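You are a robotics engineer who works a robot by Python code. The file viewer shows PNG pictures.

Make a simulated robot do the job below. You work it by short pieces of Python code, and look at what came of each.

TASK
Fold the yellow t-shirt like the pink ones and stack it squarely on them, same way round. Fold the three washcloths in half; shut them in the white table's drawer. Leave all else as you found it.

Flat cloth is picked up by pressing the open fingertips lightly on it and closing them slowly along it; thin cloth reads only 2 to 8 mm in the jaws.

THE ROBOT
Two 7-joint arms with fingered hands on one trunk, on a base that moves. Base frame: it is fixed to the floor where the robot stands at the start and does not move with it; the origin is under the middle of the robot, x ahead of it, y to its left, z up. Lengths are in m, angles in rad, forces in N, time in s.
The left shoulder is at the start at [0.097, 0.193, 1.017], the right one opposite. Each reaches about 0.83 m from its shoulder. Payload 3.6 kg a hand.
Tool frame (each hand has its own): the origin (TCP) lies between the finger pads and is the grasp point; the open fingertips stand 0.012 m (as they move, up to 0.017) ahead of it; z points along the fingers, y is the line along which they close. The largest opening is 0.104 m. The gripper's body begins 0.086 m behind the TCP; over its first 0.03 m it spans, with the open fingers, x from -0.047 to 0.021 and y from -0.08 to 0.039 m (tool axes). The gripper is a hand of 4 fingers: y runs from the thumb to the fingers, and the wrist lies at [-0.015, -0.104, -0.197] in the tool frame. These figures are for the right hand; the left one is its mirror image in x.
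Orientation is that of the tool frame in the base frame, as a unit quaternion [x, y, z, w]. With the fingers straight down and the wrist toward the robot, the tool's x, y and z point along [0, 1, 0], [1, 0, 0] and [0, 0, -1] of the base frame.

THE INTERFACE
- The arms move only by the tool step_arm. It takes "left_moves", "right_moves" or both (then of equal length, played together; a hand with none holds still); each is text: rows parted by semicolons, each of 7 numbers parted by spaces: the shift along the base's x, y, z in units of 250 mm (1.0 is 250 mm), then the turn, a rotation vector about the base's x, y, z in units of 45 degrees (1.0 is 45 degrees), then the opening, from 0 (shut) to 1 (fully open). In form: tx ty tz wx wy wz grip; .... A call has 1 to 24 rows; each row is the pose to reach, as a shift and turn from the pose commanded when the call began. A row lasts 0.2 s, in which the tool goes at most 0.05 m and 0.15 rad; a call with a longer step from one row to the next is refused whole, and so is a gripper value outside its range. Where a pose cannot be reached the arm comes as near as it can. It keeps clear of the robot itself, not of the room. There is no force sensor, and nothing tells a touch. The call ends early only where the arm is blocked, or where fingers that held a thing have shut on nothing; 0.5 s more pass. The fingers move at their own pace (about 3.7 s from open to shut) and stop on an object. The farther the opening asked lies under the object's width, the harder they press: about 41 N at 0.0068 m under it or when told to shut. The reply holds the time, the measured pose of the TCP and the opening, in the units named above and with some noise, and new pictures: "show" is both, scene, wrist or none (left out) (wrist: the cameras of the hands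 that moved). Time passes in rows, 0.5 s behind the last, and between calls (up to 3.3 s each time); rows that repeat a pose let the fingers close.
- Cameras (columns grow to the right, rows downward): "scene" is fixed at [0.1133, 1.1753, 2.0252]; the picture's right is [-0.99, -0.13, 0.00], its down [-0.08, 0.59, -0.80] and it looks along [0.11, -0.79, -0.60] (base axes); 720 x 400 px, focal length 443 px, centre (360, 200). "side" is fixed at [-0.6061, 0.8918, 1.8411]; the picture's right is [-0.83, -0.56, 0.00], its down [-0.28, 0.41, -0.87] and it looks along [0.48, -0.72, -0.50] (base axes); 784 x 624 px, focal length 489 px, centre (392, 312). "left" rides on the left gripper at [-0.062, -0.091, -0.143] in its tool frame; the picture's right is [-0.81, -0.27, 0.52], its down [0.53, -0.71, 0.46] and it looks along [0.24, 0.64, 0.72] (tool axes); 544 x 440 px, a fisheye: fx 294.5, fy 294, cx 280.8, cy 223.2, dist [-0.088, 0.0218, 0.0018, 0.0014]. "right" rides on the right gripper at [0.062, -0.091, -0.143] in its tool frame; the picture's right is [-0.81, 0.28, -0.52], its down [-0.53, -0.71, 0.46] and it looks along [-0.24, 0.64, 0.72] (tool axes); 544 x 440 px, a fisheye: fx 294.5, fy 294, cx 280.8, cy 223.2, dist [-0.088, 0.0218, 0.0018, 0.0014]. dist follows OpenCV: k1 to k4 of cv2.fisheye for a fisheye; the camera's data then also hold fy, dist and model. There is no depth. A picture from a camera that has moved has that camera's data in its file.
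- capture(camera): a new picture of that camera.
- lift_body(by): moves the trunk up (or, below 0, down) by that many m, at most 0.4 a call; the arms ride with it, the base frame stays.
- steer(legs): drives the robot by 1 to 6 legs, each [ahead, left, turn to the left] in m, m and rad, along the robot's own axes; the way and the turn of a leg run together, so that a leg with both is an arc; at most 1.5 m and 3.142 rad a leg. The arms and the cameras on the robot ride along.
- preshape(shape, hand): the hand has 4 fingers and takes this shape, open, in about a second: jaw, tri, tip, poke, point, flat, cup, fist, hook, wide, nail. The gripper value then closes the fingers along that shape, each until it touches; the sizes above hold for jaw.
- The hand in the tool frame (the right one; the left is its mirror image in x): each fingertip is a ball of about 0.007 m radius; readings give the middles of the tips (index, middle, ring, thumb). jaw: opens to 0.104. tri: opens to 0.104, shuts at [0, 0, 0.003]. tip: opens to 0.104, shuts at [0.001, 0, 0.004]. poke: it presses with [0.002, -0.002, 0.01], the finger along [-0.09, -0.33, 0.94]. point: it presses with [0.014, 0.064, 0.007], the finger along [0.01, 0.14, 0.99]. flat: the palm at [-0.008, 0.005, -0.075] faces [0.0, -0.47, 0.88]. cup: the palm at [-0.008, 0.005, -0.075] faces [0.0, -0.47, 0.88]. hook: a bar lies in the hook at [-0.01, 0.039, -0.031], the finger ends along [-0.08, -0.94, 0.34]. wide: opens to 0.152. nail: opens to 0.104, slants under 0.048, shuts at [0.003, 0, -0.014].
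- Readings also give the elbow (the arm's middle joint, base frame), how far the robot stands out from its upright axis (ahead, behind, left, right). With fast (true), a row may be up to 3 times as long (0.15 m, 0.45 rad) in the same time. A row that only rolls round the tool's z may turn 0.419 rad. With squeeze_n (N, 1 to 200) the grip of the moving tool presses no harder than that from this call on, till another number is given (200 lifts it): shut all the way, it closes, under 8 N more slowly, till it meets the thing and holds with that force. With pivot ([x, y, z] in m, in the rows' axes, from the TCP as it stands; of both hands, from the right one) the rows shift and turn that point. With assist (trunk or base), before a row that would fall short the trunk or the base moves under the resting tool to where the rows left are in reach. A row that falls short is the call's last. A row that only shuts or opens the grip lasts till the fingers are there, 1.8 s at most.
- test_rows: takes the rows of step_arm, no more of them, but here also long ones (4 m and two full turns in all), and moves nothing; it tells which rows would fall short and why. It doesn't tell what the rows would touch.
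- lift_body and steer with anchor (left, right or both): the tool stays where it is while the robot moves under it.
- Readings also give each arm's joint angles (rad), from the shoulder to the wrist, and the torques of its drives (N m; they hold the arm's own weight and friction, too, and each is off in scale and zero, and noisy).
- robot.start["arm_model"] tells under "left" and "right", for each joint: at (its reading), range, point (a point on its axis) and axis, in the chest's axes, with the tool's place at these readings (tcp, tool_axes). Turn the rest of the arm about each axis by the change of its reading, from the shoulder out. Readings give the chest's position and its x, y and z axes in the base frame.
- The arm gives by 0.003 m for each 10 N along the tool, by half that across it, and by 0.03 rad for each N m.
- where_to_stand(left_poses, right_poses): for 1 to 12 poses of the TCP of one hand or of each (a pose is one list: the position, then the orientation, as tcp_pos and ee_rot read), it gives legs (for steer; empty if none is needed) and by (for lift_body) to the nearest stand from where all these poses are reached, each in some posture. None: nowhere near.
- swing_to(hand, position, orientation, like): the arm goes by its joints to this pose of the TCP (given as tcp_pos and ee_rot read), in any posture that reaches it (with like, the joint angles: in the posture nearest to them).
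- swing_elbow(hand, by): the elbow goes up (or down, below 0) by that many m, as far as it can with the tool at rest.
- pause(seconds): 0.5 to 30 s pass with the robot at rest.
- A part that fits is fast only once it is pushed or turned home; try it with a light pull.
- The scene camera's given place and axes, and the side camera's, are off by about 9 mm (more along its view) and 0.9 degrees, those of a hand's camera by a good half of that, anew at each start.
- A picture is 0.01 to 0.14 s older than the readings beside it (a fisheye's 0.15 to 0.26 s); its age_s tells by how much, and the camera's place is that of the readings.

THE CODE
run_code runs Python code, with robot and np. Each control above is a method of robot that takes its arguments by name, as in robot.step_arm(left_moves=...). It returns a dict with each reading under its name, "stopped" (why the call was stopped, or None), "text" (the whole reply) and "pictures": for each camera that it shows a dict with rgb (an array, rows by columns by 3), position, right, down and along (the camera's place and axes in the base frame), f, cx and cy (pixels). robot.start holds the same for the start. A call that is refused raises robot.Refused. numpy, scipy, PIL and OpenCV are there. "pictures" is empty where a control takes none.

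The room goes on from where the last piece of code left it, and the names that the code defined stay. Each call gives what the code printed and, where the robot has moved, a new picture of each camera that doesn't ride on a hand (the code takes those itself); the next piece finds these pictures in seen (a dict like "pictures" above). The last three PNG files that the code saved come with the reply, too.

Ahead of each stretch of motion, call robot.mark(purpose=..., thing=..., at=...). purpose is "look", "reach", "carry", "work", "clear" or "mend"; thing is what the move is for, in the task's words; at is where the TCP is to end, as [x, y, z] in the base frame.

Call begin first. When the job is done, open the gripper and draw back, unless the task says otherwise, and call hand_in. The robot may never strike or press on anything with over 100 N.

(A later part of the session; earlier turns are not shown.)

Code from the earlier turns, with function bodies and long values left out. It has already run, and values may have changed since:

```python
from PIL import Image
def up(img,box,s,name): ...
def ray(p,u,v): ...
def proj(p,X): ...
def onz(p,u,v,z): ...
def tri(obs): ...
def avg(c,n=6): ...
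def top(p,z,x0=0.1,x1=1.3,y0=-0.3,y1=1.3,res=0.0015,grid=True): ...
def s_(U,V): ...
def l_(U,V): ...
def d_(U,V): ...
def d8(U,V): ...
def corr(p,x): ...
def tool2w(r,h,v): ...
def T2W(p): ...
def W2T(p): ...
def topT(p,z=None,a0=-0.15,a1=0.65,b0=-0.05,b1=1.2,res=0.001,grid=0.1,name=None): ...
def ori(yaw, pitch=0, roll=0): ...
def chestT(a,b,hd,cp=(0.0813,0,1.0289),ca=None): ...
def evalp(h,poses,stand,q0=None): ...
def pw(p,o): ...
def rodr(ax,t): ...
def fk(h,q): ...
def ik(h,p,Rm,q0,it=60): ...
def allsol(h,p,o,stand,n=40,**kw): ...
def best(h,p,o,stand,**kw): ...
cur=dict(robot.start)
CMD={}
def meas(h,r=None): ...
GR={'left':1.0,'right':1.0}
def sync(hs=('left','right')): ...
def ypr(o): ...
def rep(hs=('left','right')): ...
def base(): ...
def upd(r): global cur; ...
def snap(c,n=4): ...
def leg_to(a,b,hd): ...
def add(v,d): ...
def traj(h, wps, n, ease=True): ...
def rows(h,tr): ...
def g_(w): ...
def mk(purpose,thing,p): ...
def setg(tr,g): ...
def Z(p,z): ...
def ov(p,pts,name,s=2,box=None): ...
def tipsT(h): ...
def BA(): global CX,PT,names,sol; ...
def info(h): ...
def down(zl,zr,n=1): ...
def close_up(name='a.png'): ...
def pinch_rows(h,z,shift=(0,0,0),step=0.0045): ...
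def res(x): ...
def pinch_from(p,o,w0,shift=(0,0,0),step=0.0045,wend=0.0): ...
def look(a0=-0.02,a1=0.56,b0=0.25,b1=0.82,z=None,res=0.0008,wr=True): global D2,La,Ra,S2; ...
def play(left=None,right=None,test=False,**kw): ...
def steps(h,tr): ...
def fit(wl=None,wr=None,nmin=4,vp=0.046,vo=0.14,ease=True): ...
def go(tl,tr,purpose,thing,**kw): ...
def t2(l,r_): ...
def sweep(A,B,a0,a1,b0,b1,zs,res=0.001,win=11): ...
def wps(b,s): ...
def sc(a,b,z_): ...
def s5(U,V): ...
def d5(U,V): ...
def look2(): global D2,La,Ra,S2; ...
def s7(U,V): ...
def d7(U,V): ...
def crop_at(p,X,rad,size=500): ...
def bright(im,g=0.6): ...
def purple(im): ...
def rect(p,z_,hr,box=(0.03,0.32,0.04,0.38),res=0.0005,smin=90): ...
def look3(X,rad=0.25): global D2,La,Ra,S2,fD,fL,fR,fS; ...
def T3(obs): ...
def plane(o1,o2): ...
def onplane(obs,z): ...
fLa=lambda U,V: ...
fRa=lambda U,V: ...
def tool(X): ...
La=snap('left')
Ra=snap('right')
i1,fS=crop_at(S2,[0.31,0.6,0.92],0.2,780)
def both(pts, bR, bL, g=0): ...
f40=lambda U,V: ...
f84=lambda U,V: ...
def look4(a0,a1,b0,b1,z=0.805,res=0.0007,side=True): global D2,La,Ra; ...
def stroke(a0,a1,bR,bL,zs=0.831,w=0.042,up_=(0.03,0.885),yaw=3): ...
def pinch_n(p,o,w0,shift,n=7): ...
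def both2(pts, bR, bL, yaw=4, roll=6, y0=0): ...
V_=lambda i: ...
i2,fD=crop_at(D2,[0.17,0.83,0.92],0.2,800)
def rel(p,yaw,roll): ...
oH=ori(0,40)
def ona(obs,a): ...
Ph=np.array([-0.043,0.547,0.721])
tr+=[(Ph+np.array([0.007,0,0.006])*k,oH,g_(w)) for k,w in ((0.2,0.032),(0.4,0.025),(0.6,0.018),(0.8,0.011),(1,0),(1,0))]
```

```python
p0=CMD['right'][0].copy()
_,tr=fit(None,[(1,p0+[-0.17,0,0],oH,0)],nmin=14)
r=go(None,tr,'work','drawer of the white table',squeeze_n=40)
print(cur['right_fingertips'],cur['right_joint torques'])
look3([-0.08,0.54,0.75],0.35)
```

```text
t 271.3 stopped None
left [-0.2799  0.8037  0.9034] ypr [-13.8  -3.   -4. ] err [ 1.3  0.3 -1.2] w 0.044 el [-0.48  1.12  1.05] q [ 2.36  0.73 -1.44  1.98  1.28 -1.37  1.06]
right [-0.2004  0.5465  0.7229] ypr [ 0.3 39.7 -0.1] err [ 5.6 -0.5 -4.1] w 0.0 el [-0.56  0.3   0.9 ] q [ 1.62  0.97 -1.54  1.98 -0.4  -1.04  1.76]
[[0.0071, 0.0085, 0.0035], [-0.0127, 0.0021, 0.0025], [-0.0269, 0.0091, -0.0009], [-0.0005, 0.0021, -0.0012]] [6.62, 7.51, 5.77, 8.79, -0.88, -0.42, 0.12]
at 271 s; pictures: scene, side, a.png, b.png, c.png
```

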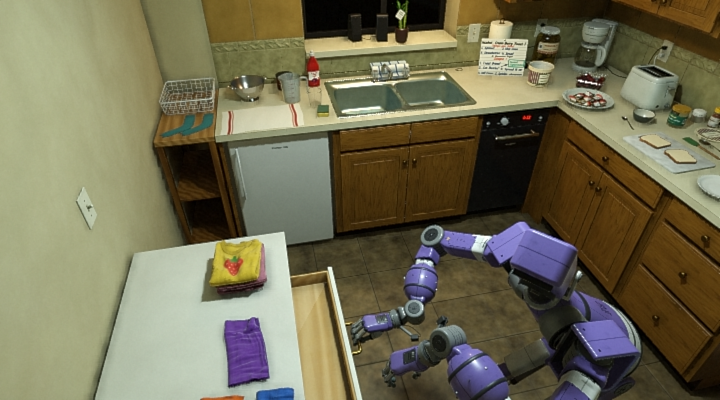

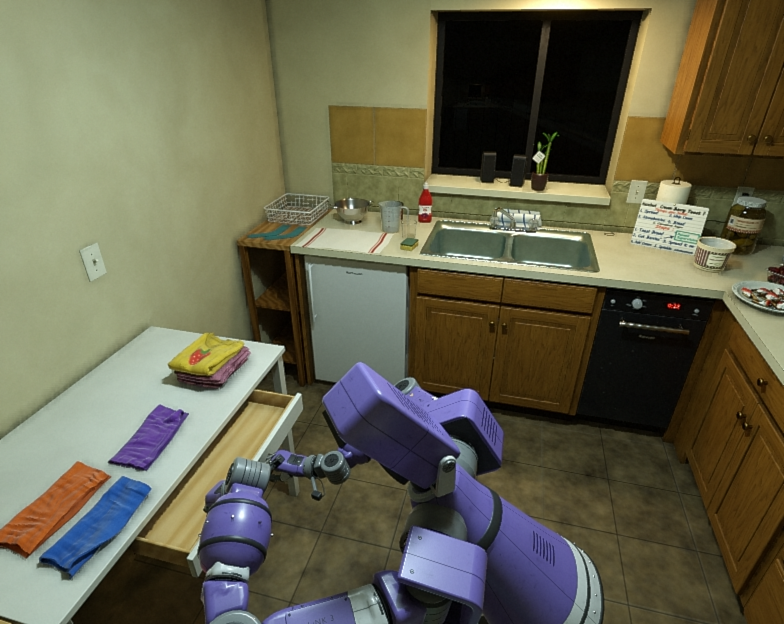

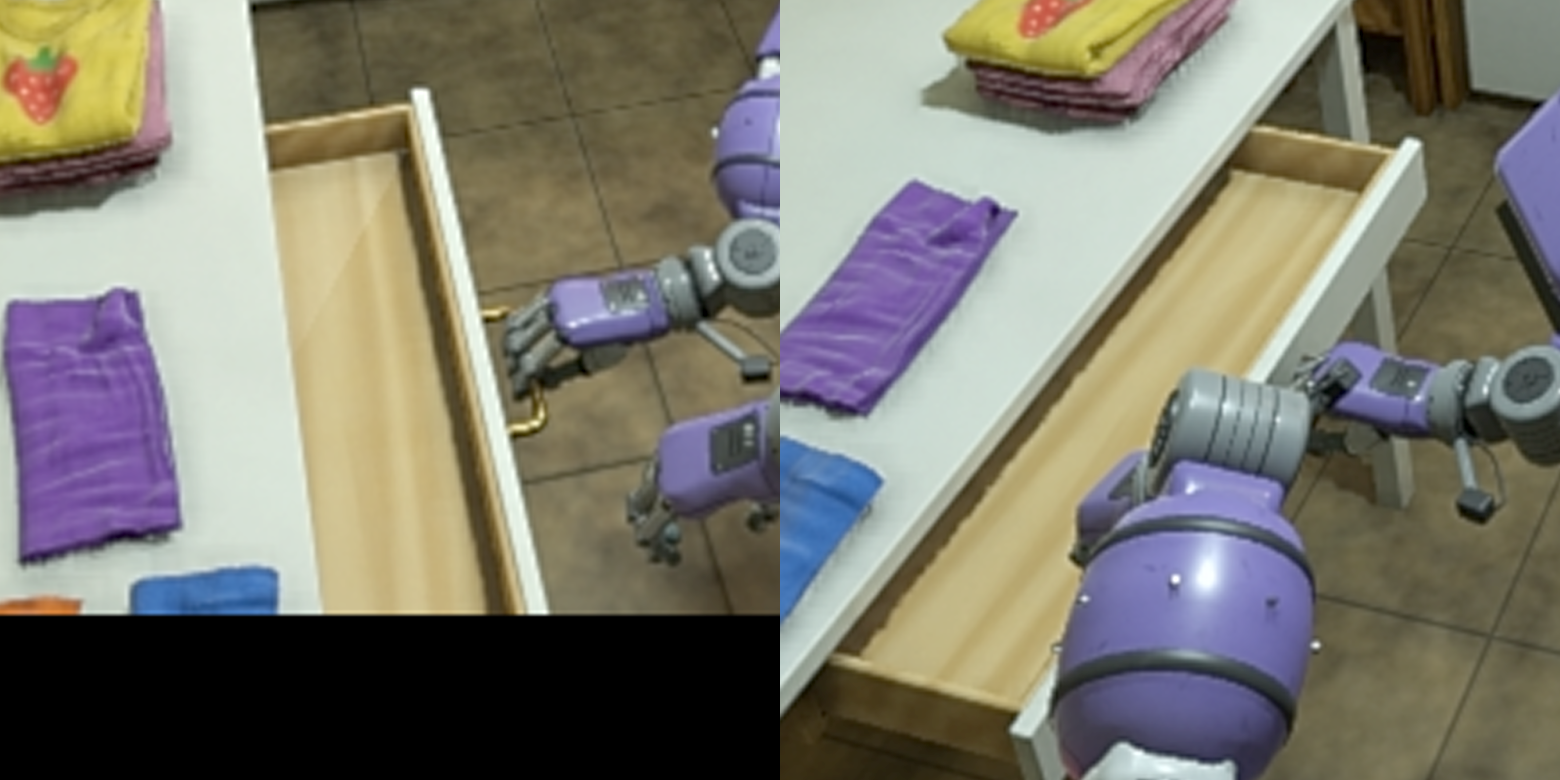

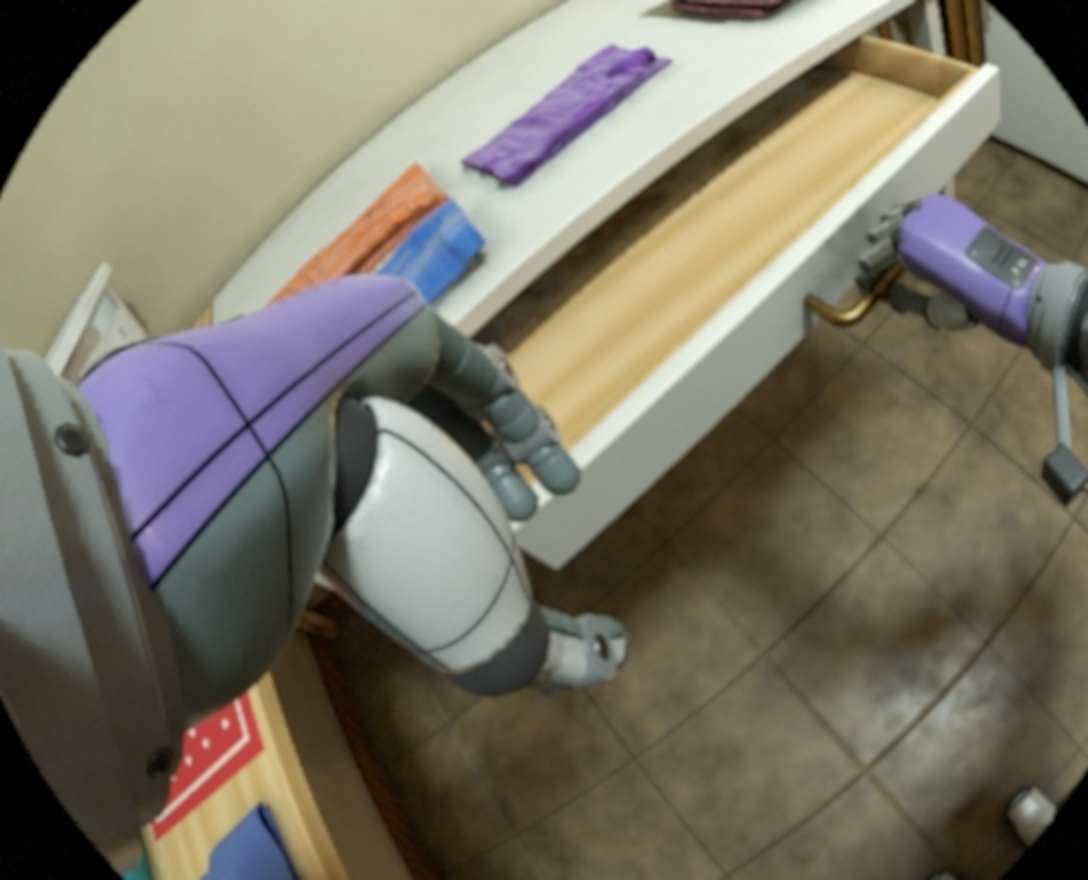

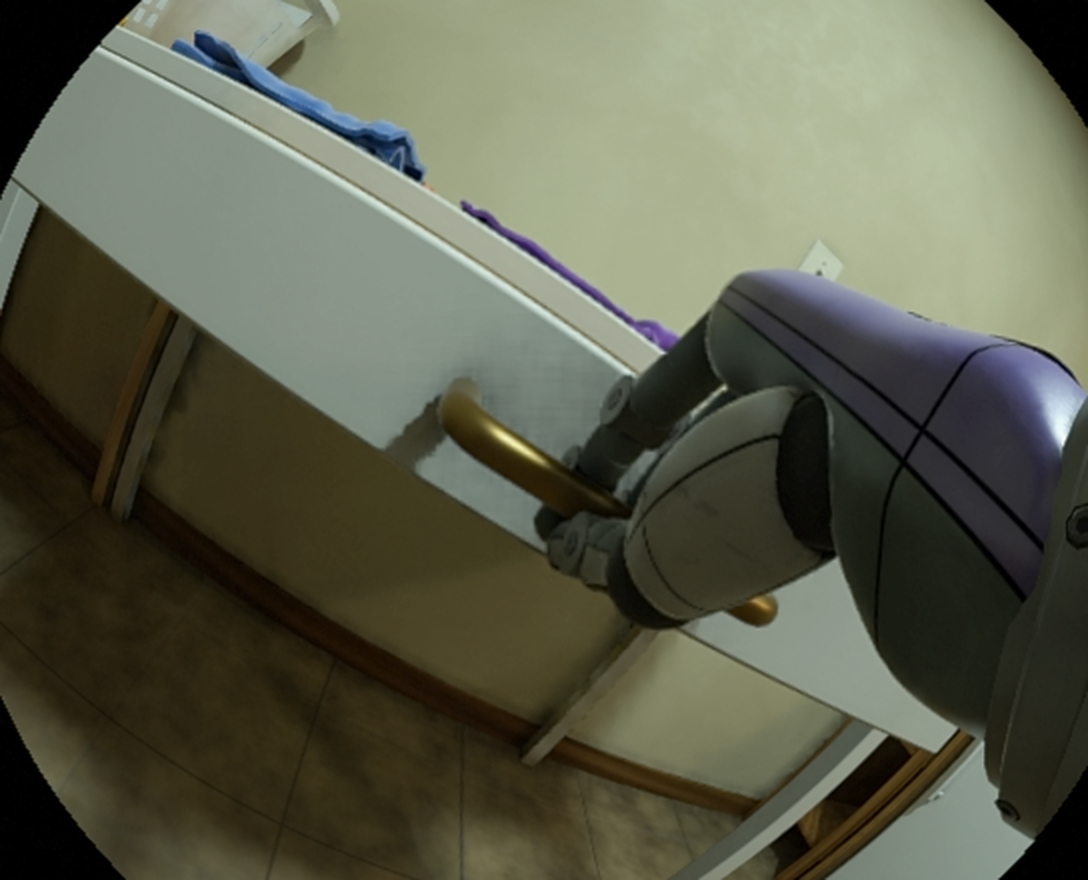

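```python
p0=CMD['right'][0].copy()
_,tr=fit(None,[(1,p0+[-0.10,0,0],oH,0)],nmin=13,ease=False)
r=go(None,tr,'work','drawer of the white table',squeeze_n=40)
print(cur['right_fingertips'],cur['right_joint torques'])
S2=snap('scene');D2=snap('side');La=snap('left')
ims=[topT(p,0.72,-0.32,0.05,0.15,0.9,0.001,0.05) for p in (S2,D2)]
ims2=[topT(p,0.778,-0.32,0.05,0.15,0.9,0.001,0.05) for p in (S2,D2)]
Image.fromarray(np.vstack([np.hstack(ims),np.hstack(ims2)])).save('a.png')
up(bright(La['rgb'],0.8),(0,0,544,440),2,'b.png')
```

```text
t 274.3 stopped None
left [-0.2797  0.8034  0.9035] ypr [-13.8  -3.   -4. ] err [ 1.4  0.  -1.1] w 0.044 el [-0.48  1.12  1.05] q [ 2.36  0.73 -1.44  1.98  1.28 -1.37  1.06]
right [-0.3003  0.5466  0.723 ] ypr [ 0.4 39.6  0. ] err [ 5.7 -0.4 -4. ] w 0.0 el [-0.61  0.28  0.9 ] q [ 1.48  1.12 -1.59  2.3  -0.56 -1.23  1.78]
[[0.0057, 0.008, 0.0027], [-0.0119, 0.0012, 0.0026], [-0.0274, 0.0087, -0.0023], [0.0001, 0.0015, 0.0005]] [4.36, 8.73, 4.64, 11.42, -1.25, -0.63, 0.13]
at 274 s; pictures: scene, side, a.png, b.png
```

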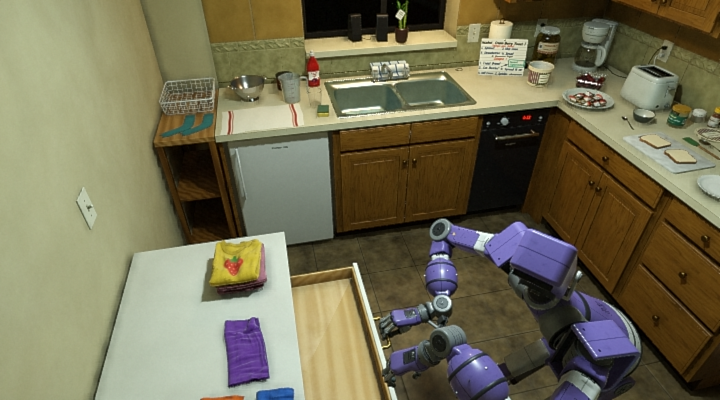

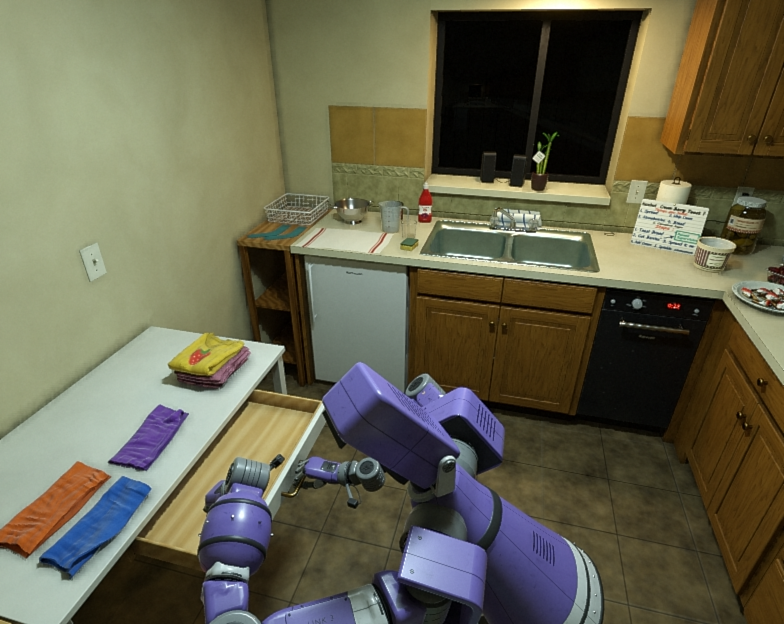

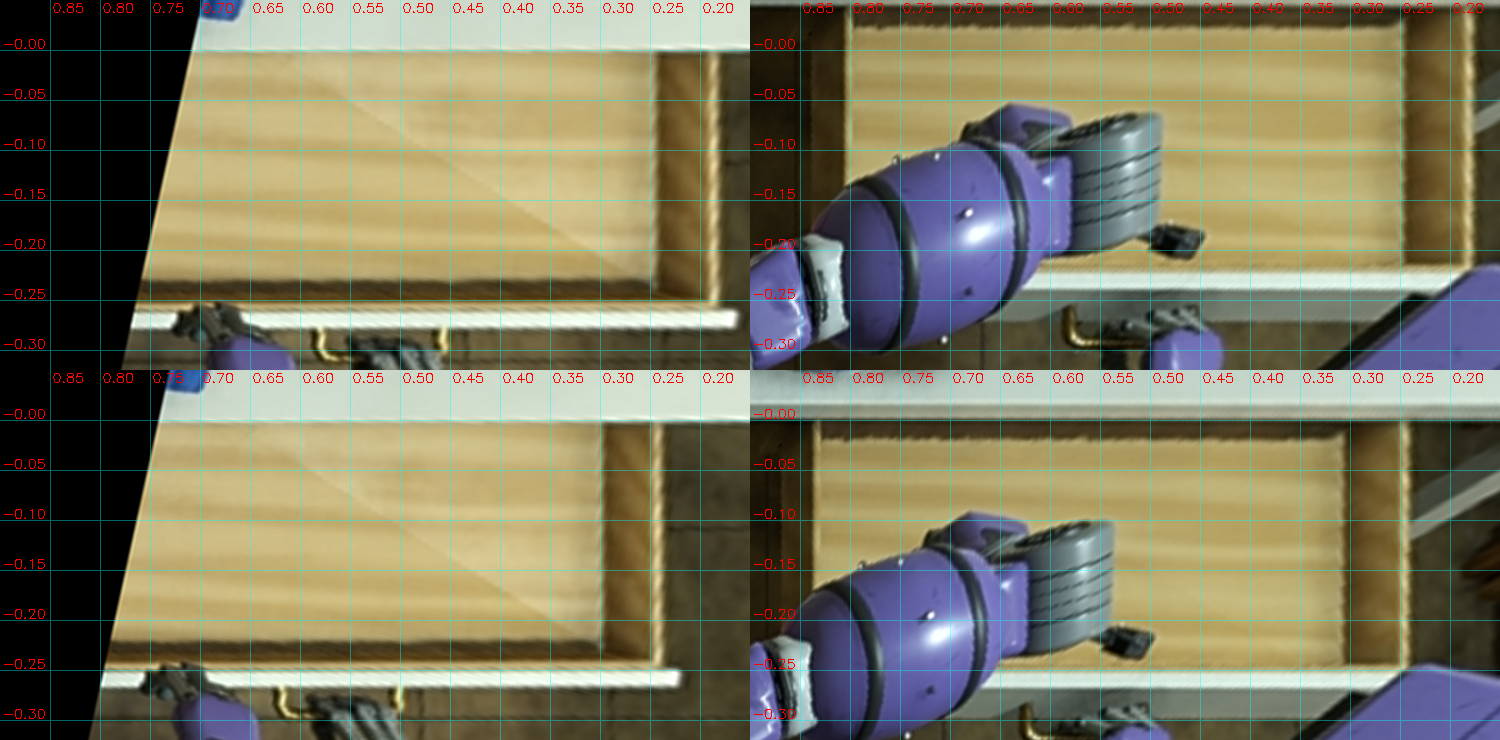

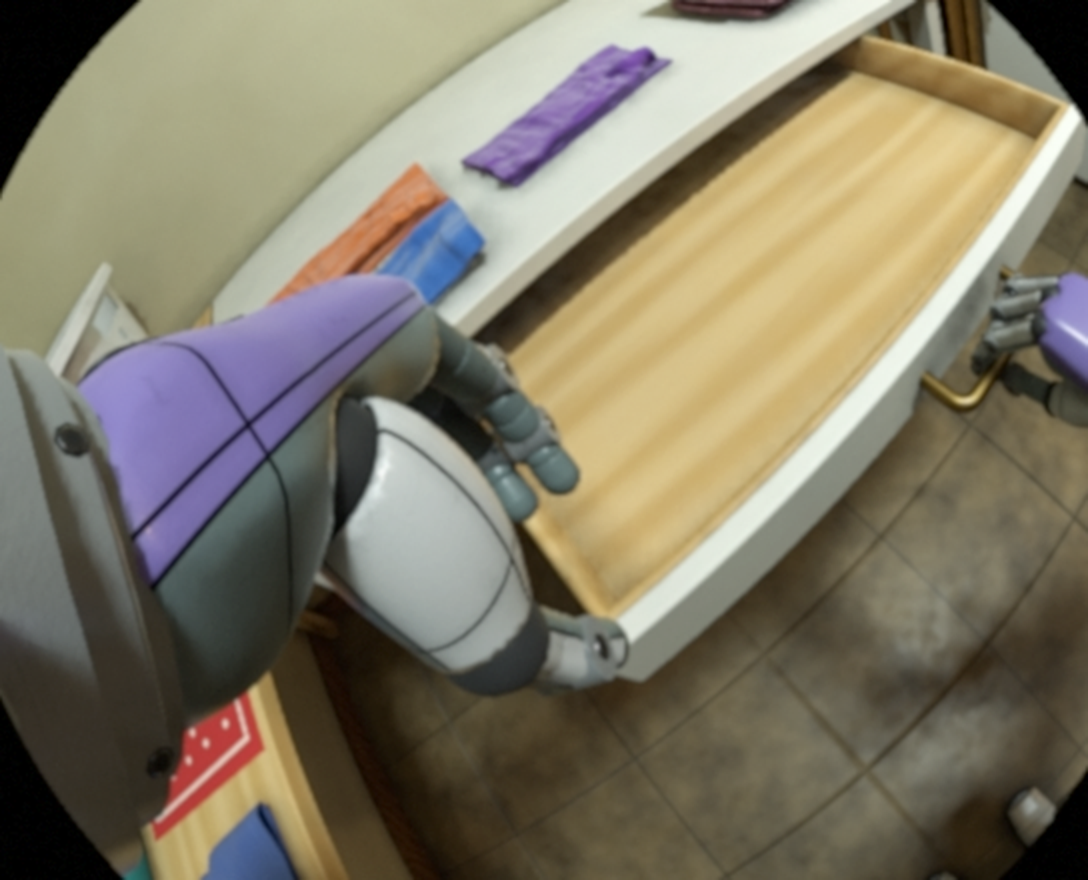

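```python
p0=CMD['right'][0].copy()
tr=[(p0+np.array([0.0,0,-0.003])*k,oH,g_(w)) for k,w in ((0.3,0.012),(0.6,0.022),(0.9,0.032),(1,0.038))]
save=(CMD['right'],GR['right']); CMD['right']=(tr[-1][0],oH); GR['right']=g_(0.038)
_,t_=fit(None,[(0.3,p0+[-0.004,0,0.042],oH,g_(0.04)),(0.6,[-0.285,0.575,0.84],ori(2,24,2),g_(0.04)),(1,[-0.215,0.63,0.895],ori(3,3,4),g_(0.04))],nmin=11)
CMD['right'],GR['right']=save
tr+=t_
tl=traj('left',[(1,[-0.225,0.81,0.895],ori(-6,0,-4),g_(0.04))],len(tr))
r=go(tl,tr,'clear','drawer of the white table')
for z in (0.715,0.72,0.725): print(z,onplane((La,950/2,104/2),z))
```

```text
t 277.9 stopped None
left [-0.2256  0.8095  0.8946] ypr [-6.1 -0.1 -4.1] err [-0.6 -0.5 -0.4] w 0.0411 el [-0.47  1.1   1.04] q [ 2.32  0.67 -1.46  1.82  1.16 -1.35  1.1 ]
right [-0.2141  0.6299  0.8953] ypr [2.9 2.8 3.8] err [ 0.9 -0.1  0.3] w 0.0406 el [-0.47  0.36  1.01] q [ 2.16  0.72 -1.27  1.85  1.03 -1.44  1.06]
0.715 [-0.102  0.239  0.715]
0.72 [-0.106  0.247  0.72 ]
0.725 [-0.11   0.255  0.725]
at 278 s; pictures: scene, side
```

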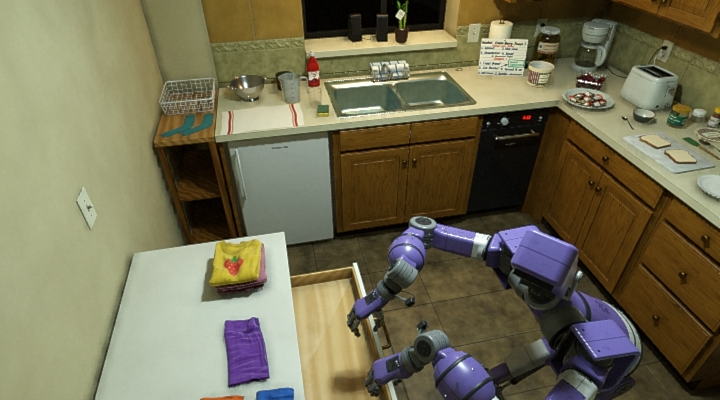

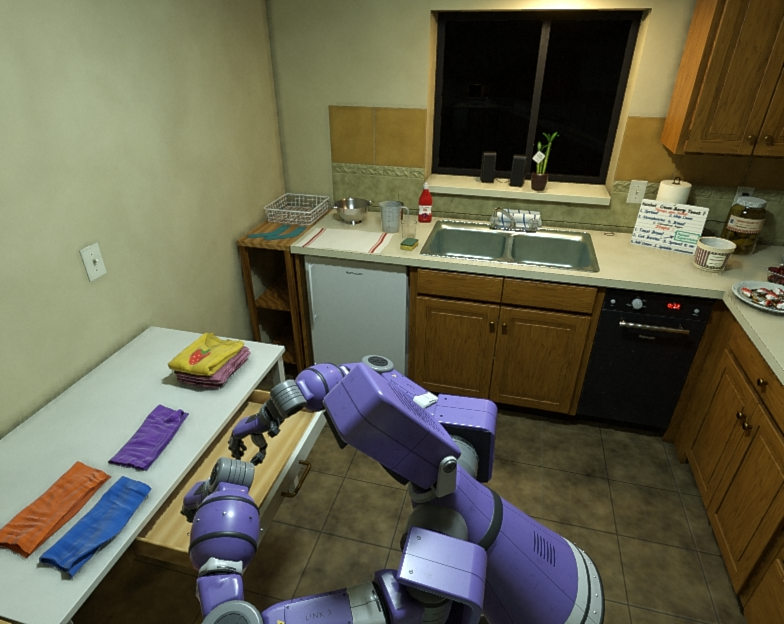

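```python
mk('reach','purple washcloth',[0.085,0.455,0.895])
upd(robot.steer(legs=[leg_to(-0.525,0.565,0)])); sync(); rep(); print(base())
look4(-0.28,0.30,0.35,0.75,0.808,0.0007,side=False)
```

```text
t 280.2 stopped None
left [0.0748 0.6354 0.8952] ypr [-6.2 -0.1 -4.2] err [0. 0. 0.] w 0.0411 el [-0.16  0.92  1.04] q [ 2.32  0.67 -1.46  1.82  1.16 -1.35  1.1 ]
right [0.0852 0.4555 0.8959] ypr [2.6 3.  3.8] err [0. 0. 0.] w 0.0406 el [-0.17  0.18  1.01] q [ 2.16  0.72 -1.27  1.85  1.03 -1.44  1.06]
(array([-0.524 ,  0.5632]), np.float64(0.0013819163956599939))
at 280 s; pictures: scene, side, a.png, b.png, c.png
```

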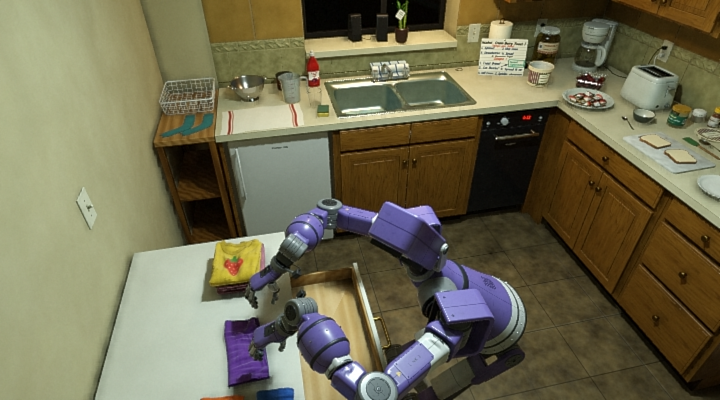

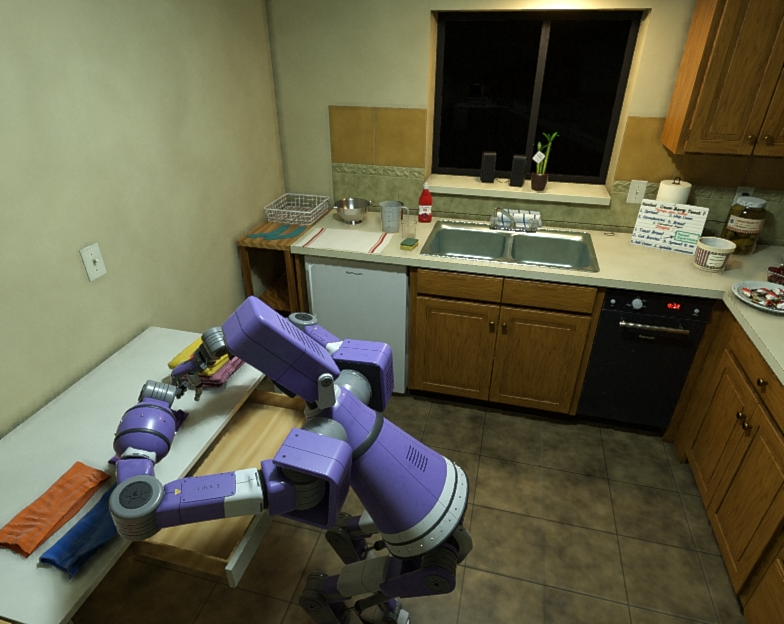

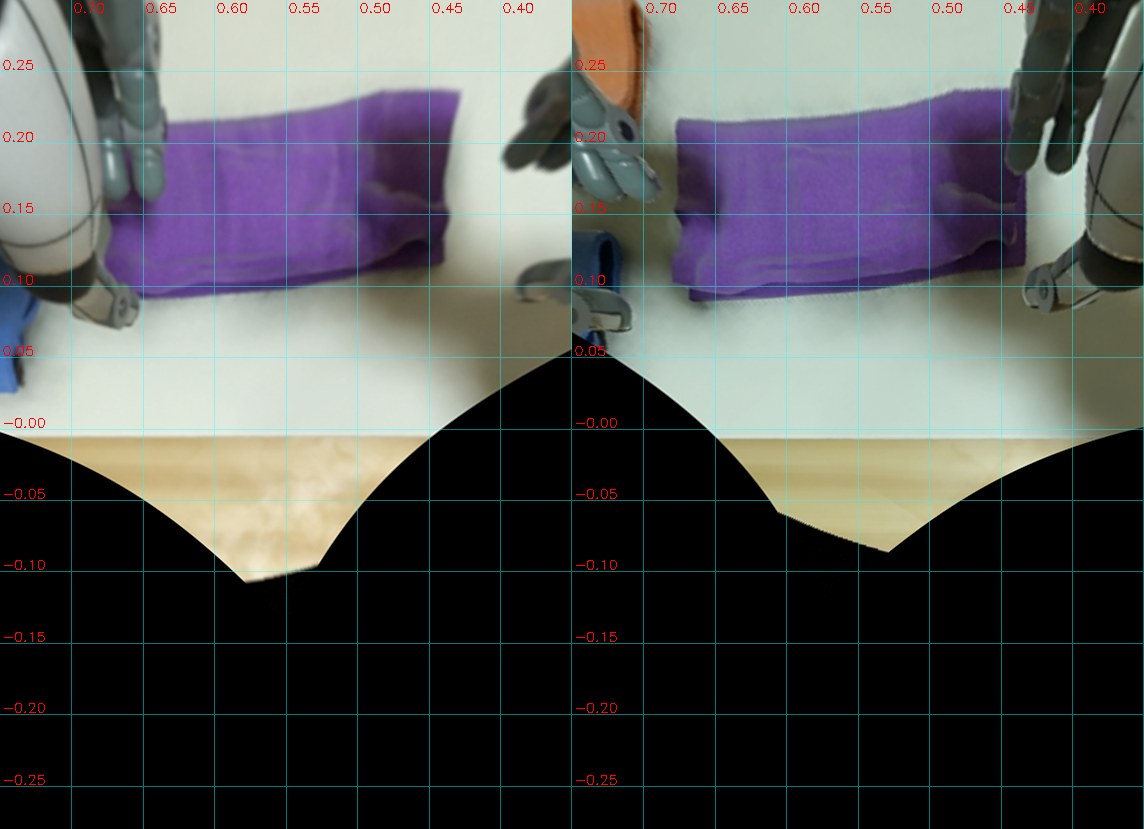

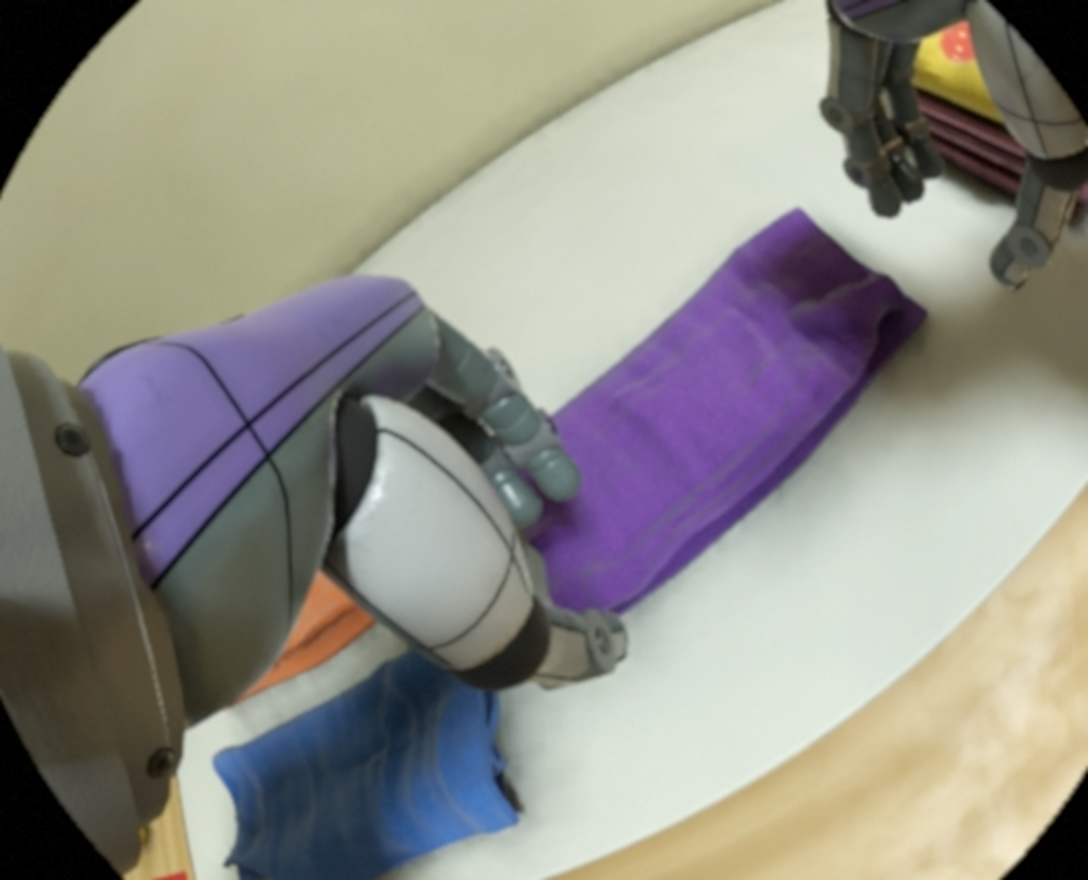

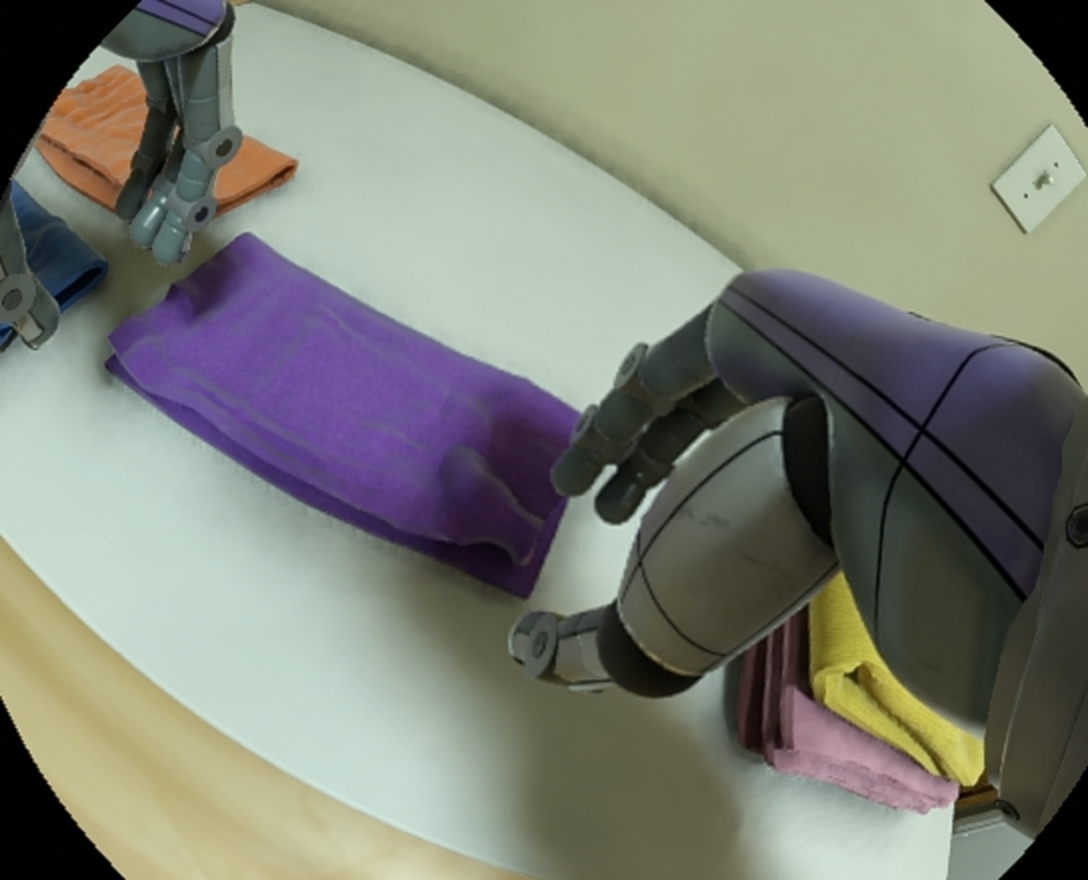

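```python
def pick(PR,PL,oR,oL_,thing,W0=0.038,nmin=9,zpre=0.85):
    PR=np.array(PR);PL=np.array(PL)
    wr=[(0.62,Z(PR-[0.004,0,0],zpre),oR,g_(W0)),(1,PR,oR,g_(W0))]
    wl=[(0.62,Z(PL-[0.004,0,0],zpre),oL_,g_(W0)),(1,PL,oL_,g_(W0))]
    tl,tr=fit(wl,wr,nmin=nmin)
    tl+=pinch_n(PL,oL_,W0,(-0.007,0,-0.001)); tr+=pinch_n(PR,oR,W0,(-0.007,0,-0.001))
    r=go(tl,tr,'reach',thing,squeeze_n=10)
    return r is not None and min(cur['left_gripper_width'],cur['right_gripper_width'])>0.006
ok=pick([0.214,0.470,0.8125],[0.195,0.637,0.8125],ori(7,-5,5),ori(-1,-5,-5),'purple washcloth',nmin=10)
print(ok)
if ok:
    wr=[(0.35,[0.19,0.469,0.86],ori(6,-4,5),0),(1,[0.11,0.466,0.94],ori(4,-3,5),0)]
    wl=[(0.35,[0.178,0.6365,0.86],ori(-2,-4,-5),0),(1,[0.11,0.634,0.94],ori(-4,-3,-5),0)]
    tl,tr=fit(wl,wr,nmin=10); r=go(tl,tr,'carry','purple washcloth',squeeze_n=10)
look3([0.11,0.55,0.88],0.18)
```

```text
t 285.2 stopped None
left [0.1895 0.6363 0.8135] ypr [-1.2 -5.  -5. ] err [ 1.5 -0.7  2. ] w 0.0151 el [-0.13  0.85  1.  ] q [ 2.18  0.39 -1.48  1.15  1.17 -1.17  0.83]
right [0.2083 0.4692 0.8137] ypr [ 7.1 -4.8  5.1] err [ 1.3 -0.8  2.2] w 0.016 el [-0.12  0.28  0.98] q [ 2.1   0.36 -1.29  1.    1.14 -1.18  0.55]
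True
t 288.2 stopped None
left [0.1109 0.6335 0.9393] ypr [-3.8 -3.3 -4.8] err [ 0.9 -0.5 -0.7] w 0.0146 el [-0.15  0.89  1.07] q [ 2.39  0.55 -1.42  1.55  1.28 -1.41  0.97]
right [0.1099 0.4657 0.9395] ypr [ 4.  -3.2  5.2] err [-0.1 -0.3 -0.5] w 0.0156 el [-0.15  0.22  1.03] q [ 2.26  0.59 -1.22  1.57  1.19 -1.51  0.89]
at 290 s; pictures: scene, side, a.png, b.png, c.png
```

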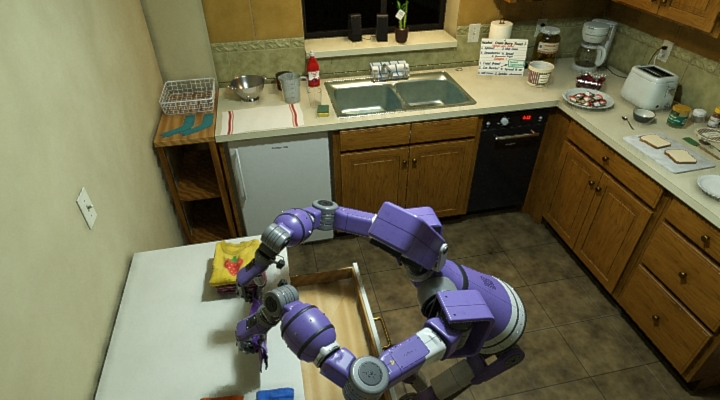

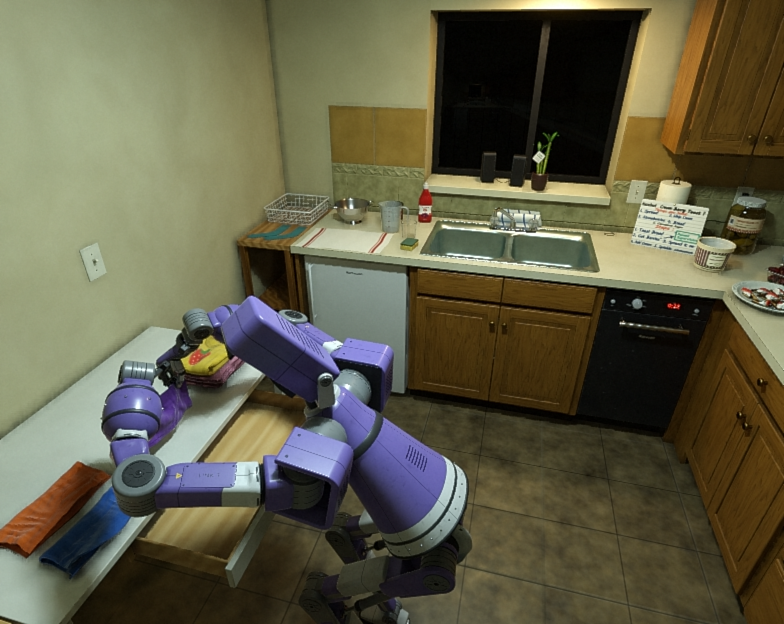

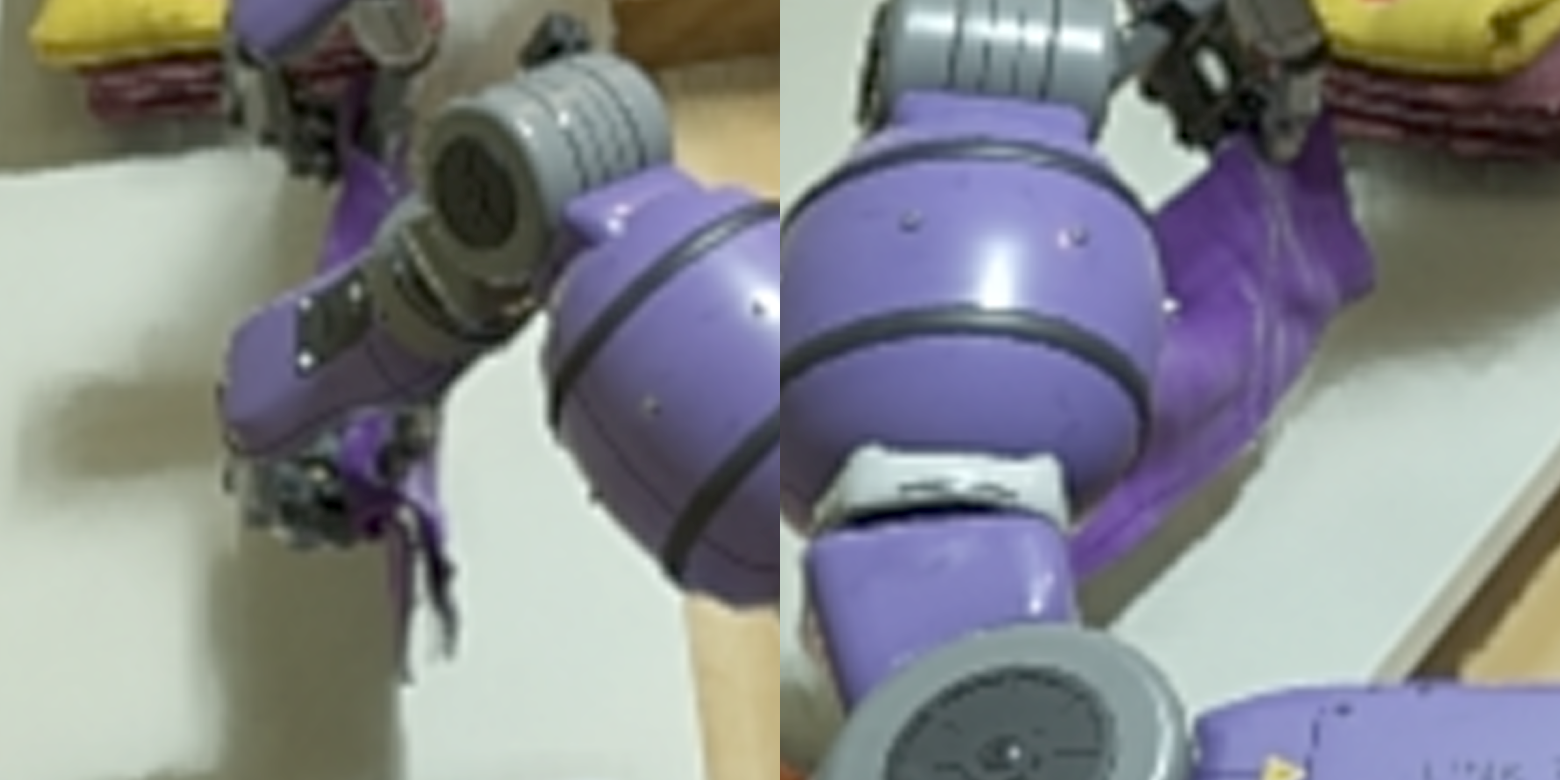

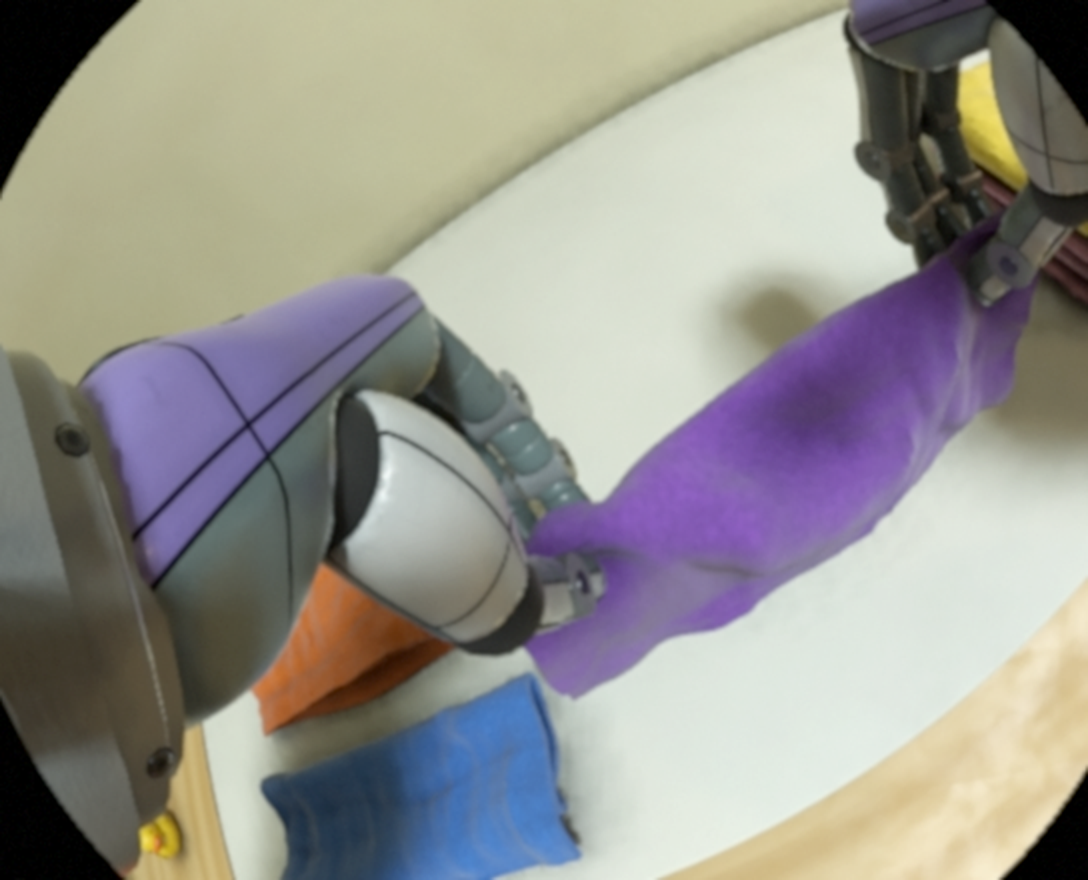

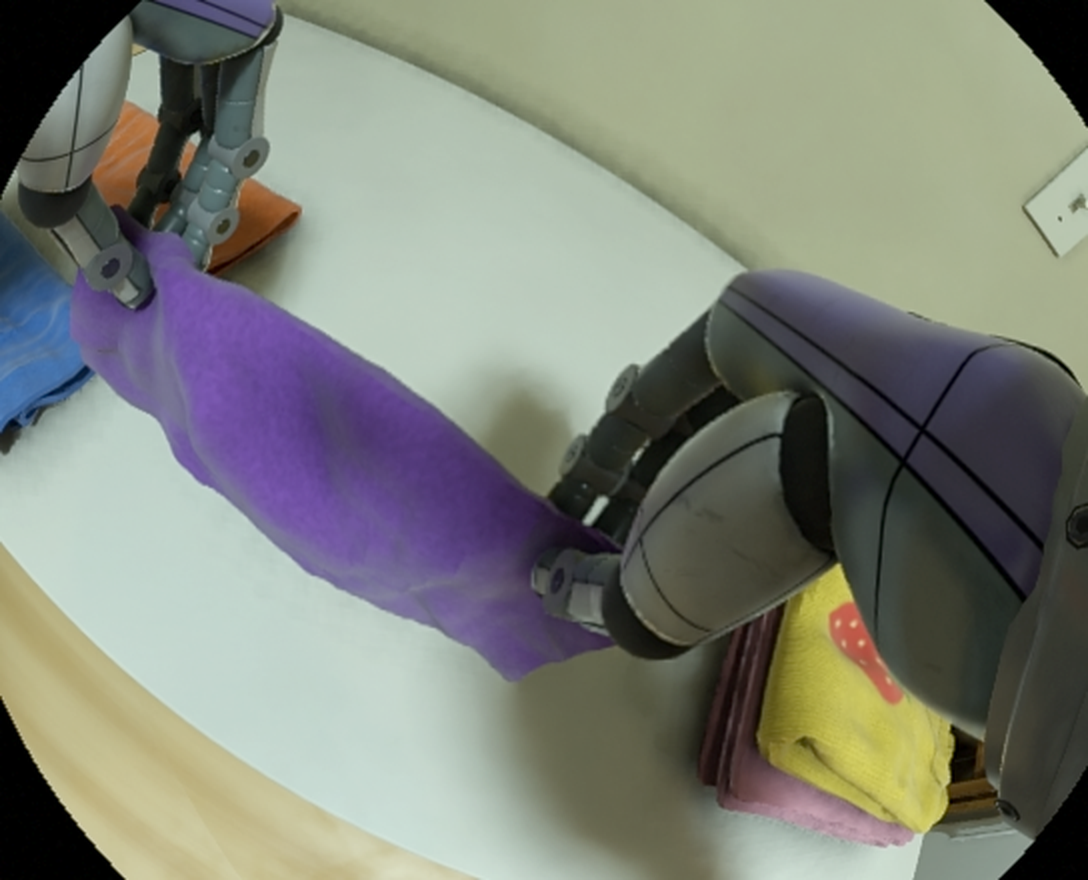

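```python
mk('carry','purple washcloth',[-0.045,0.34,0.94])
upd(robot.steer(legs=[leg_to(-0.68,0.435,0)])); sync(); rep(); print(base())
ZF=0.719
def lay(bR,bL,zf,hang=0.09,a0=-0.202,a1=-0.115,nmin=18):
    return both2([(0.42,a0+0.012,0,zf+hang+0.045,-3,0),(0.56,a0,0,zf+hang+0.002,-3,0),(0.72,a0+0.035,0,zf+hang-0.014,-7,0),(0.87,a1-0.018,0,zf+0.048,-13,0),(1,a1,0,zf+0.023,-18,0)],bR,bL,4,5)
wl,wr=lay(0.307,0.475,ZF)
tl,tr=fit(wl,wr,nmin=20)
r=go(tl,tr,'carry','purple washcloth',squeeze_n=10)
look(-0.28,0.05,0.2,0.62,ZF+0.006,0.0006)
```

```text
t 292.4 stopped None
left [-0.0484  0.5052  0.9396] ypr [-3.8 -3.3 -4.8] err [0. 0. 0.] w 0.0146 el [-0.31  0.77  1.07] q [ 2.39  0.55 -1.42  1.55  1.28 -1.41  0.97]
right [-0.0495  0.3378  0.9393] ypr [ 4.2 -3.   5.3] err [0. 0. 0.] w 0.0156 el [-0.31  0.09  1.03] q [ 2.26  0.59 -1.22  1.57  1.19 -1.51  0.89]
(array([-0.684 ,  0.4338]), np.float64(0.05867769590874237))
t 298.1 stopped None
left [-0.115   0.4746  0.7419] ypr [ -4.1 -17.9  -5.3] err [-0.  -0.4 -0.1] w 0.0145 el [-0.3   0.76  0.98] q [ 2.1   0.52 -1.58  1.65  1.2  -1.28  1.14]
right [-0.1141  0.3064  0.7418] ypr [  3.8 -18.1   5.1] err [ 0.9 -0.6 -0.2] w 0.0088 el [-0.34  0.05  0.95] q [ 1.93  0.73 -1.34  1.71  1.15 -1.37  0.94]
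at 298 s; pictures: scene, side, a.png, b.png, c.png
```

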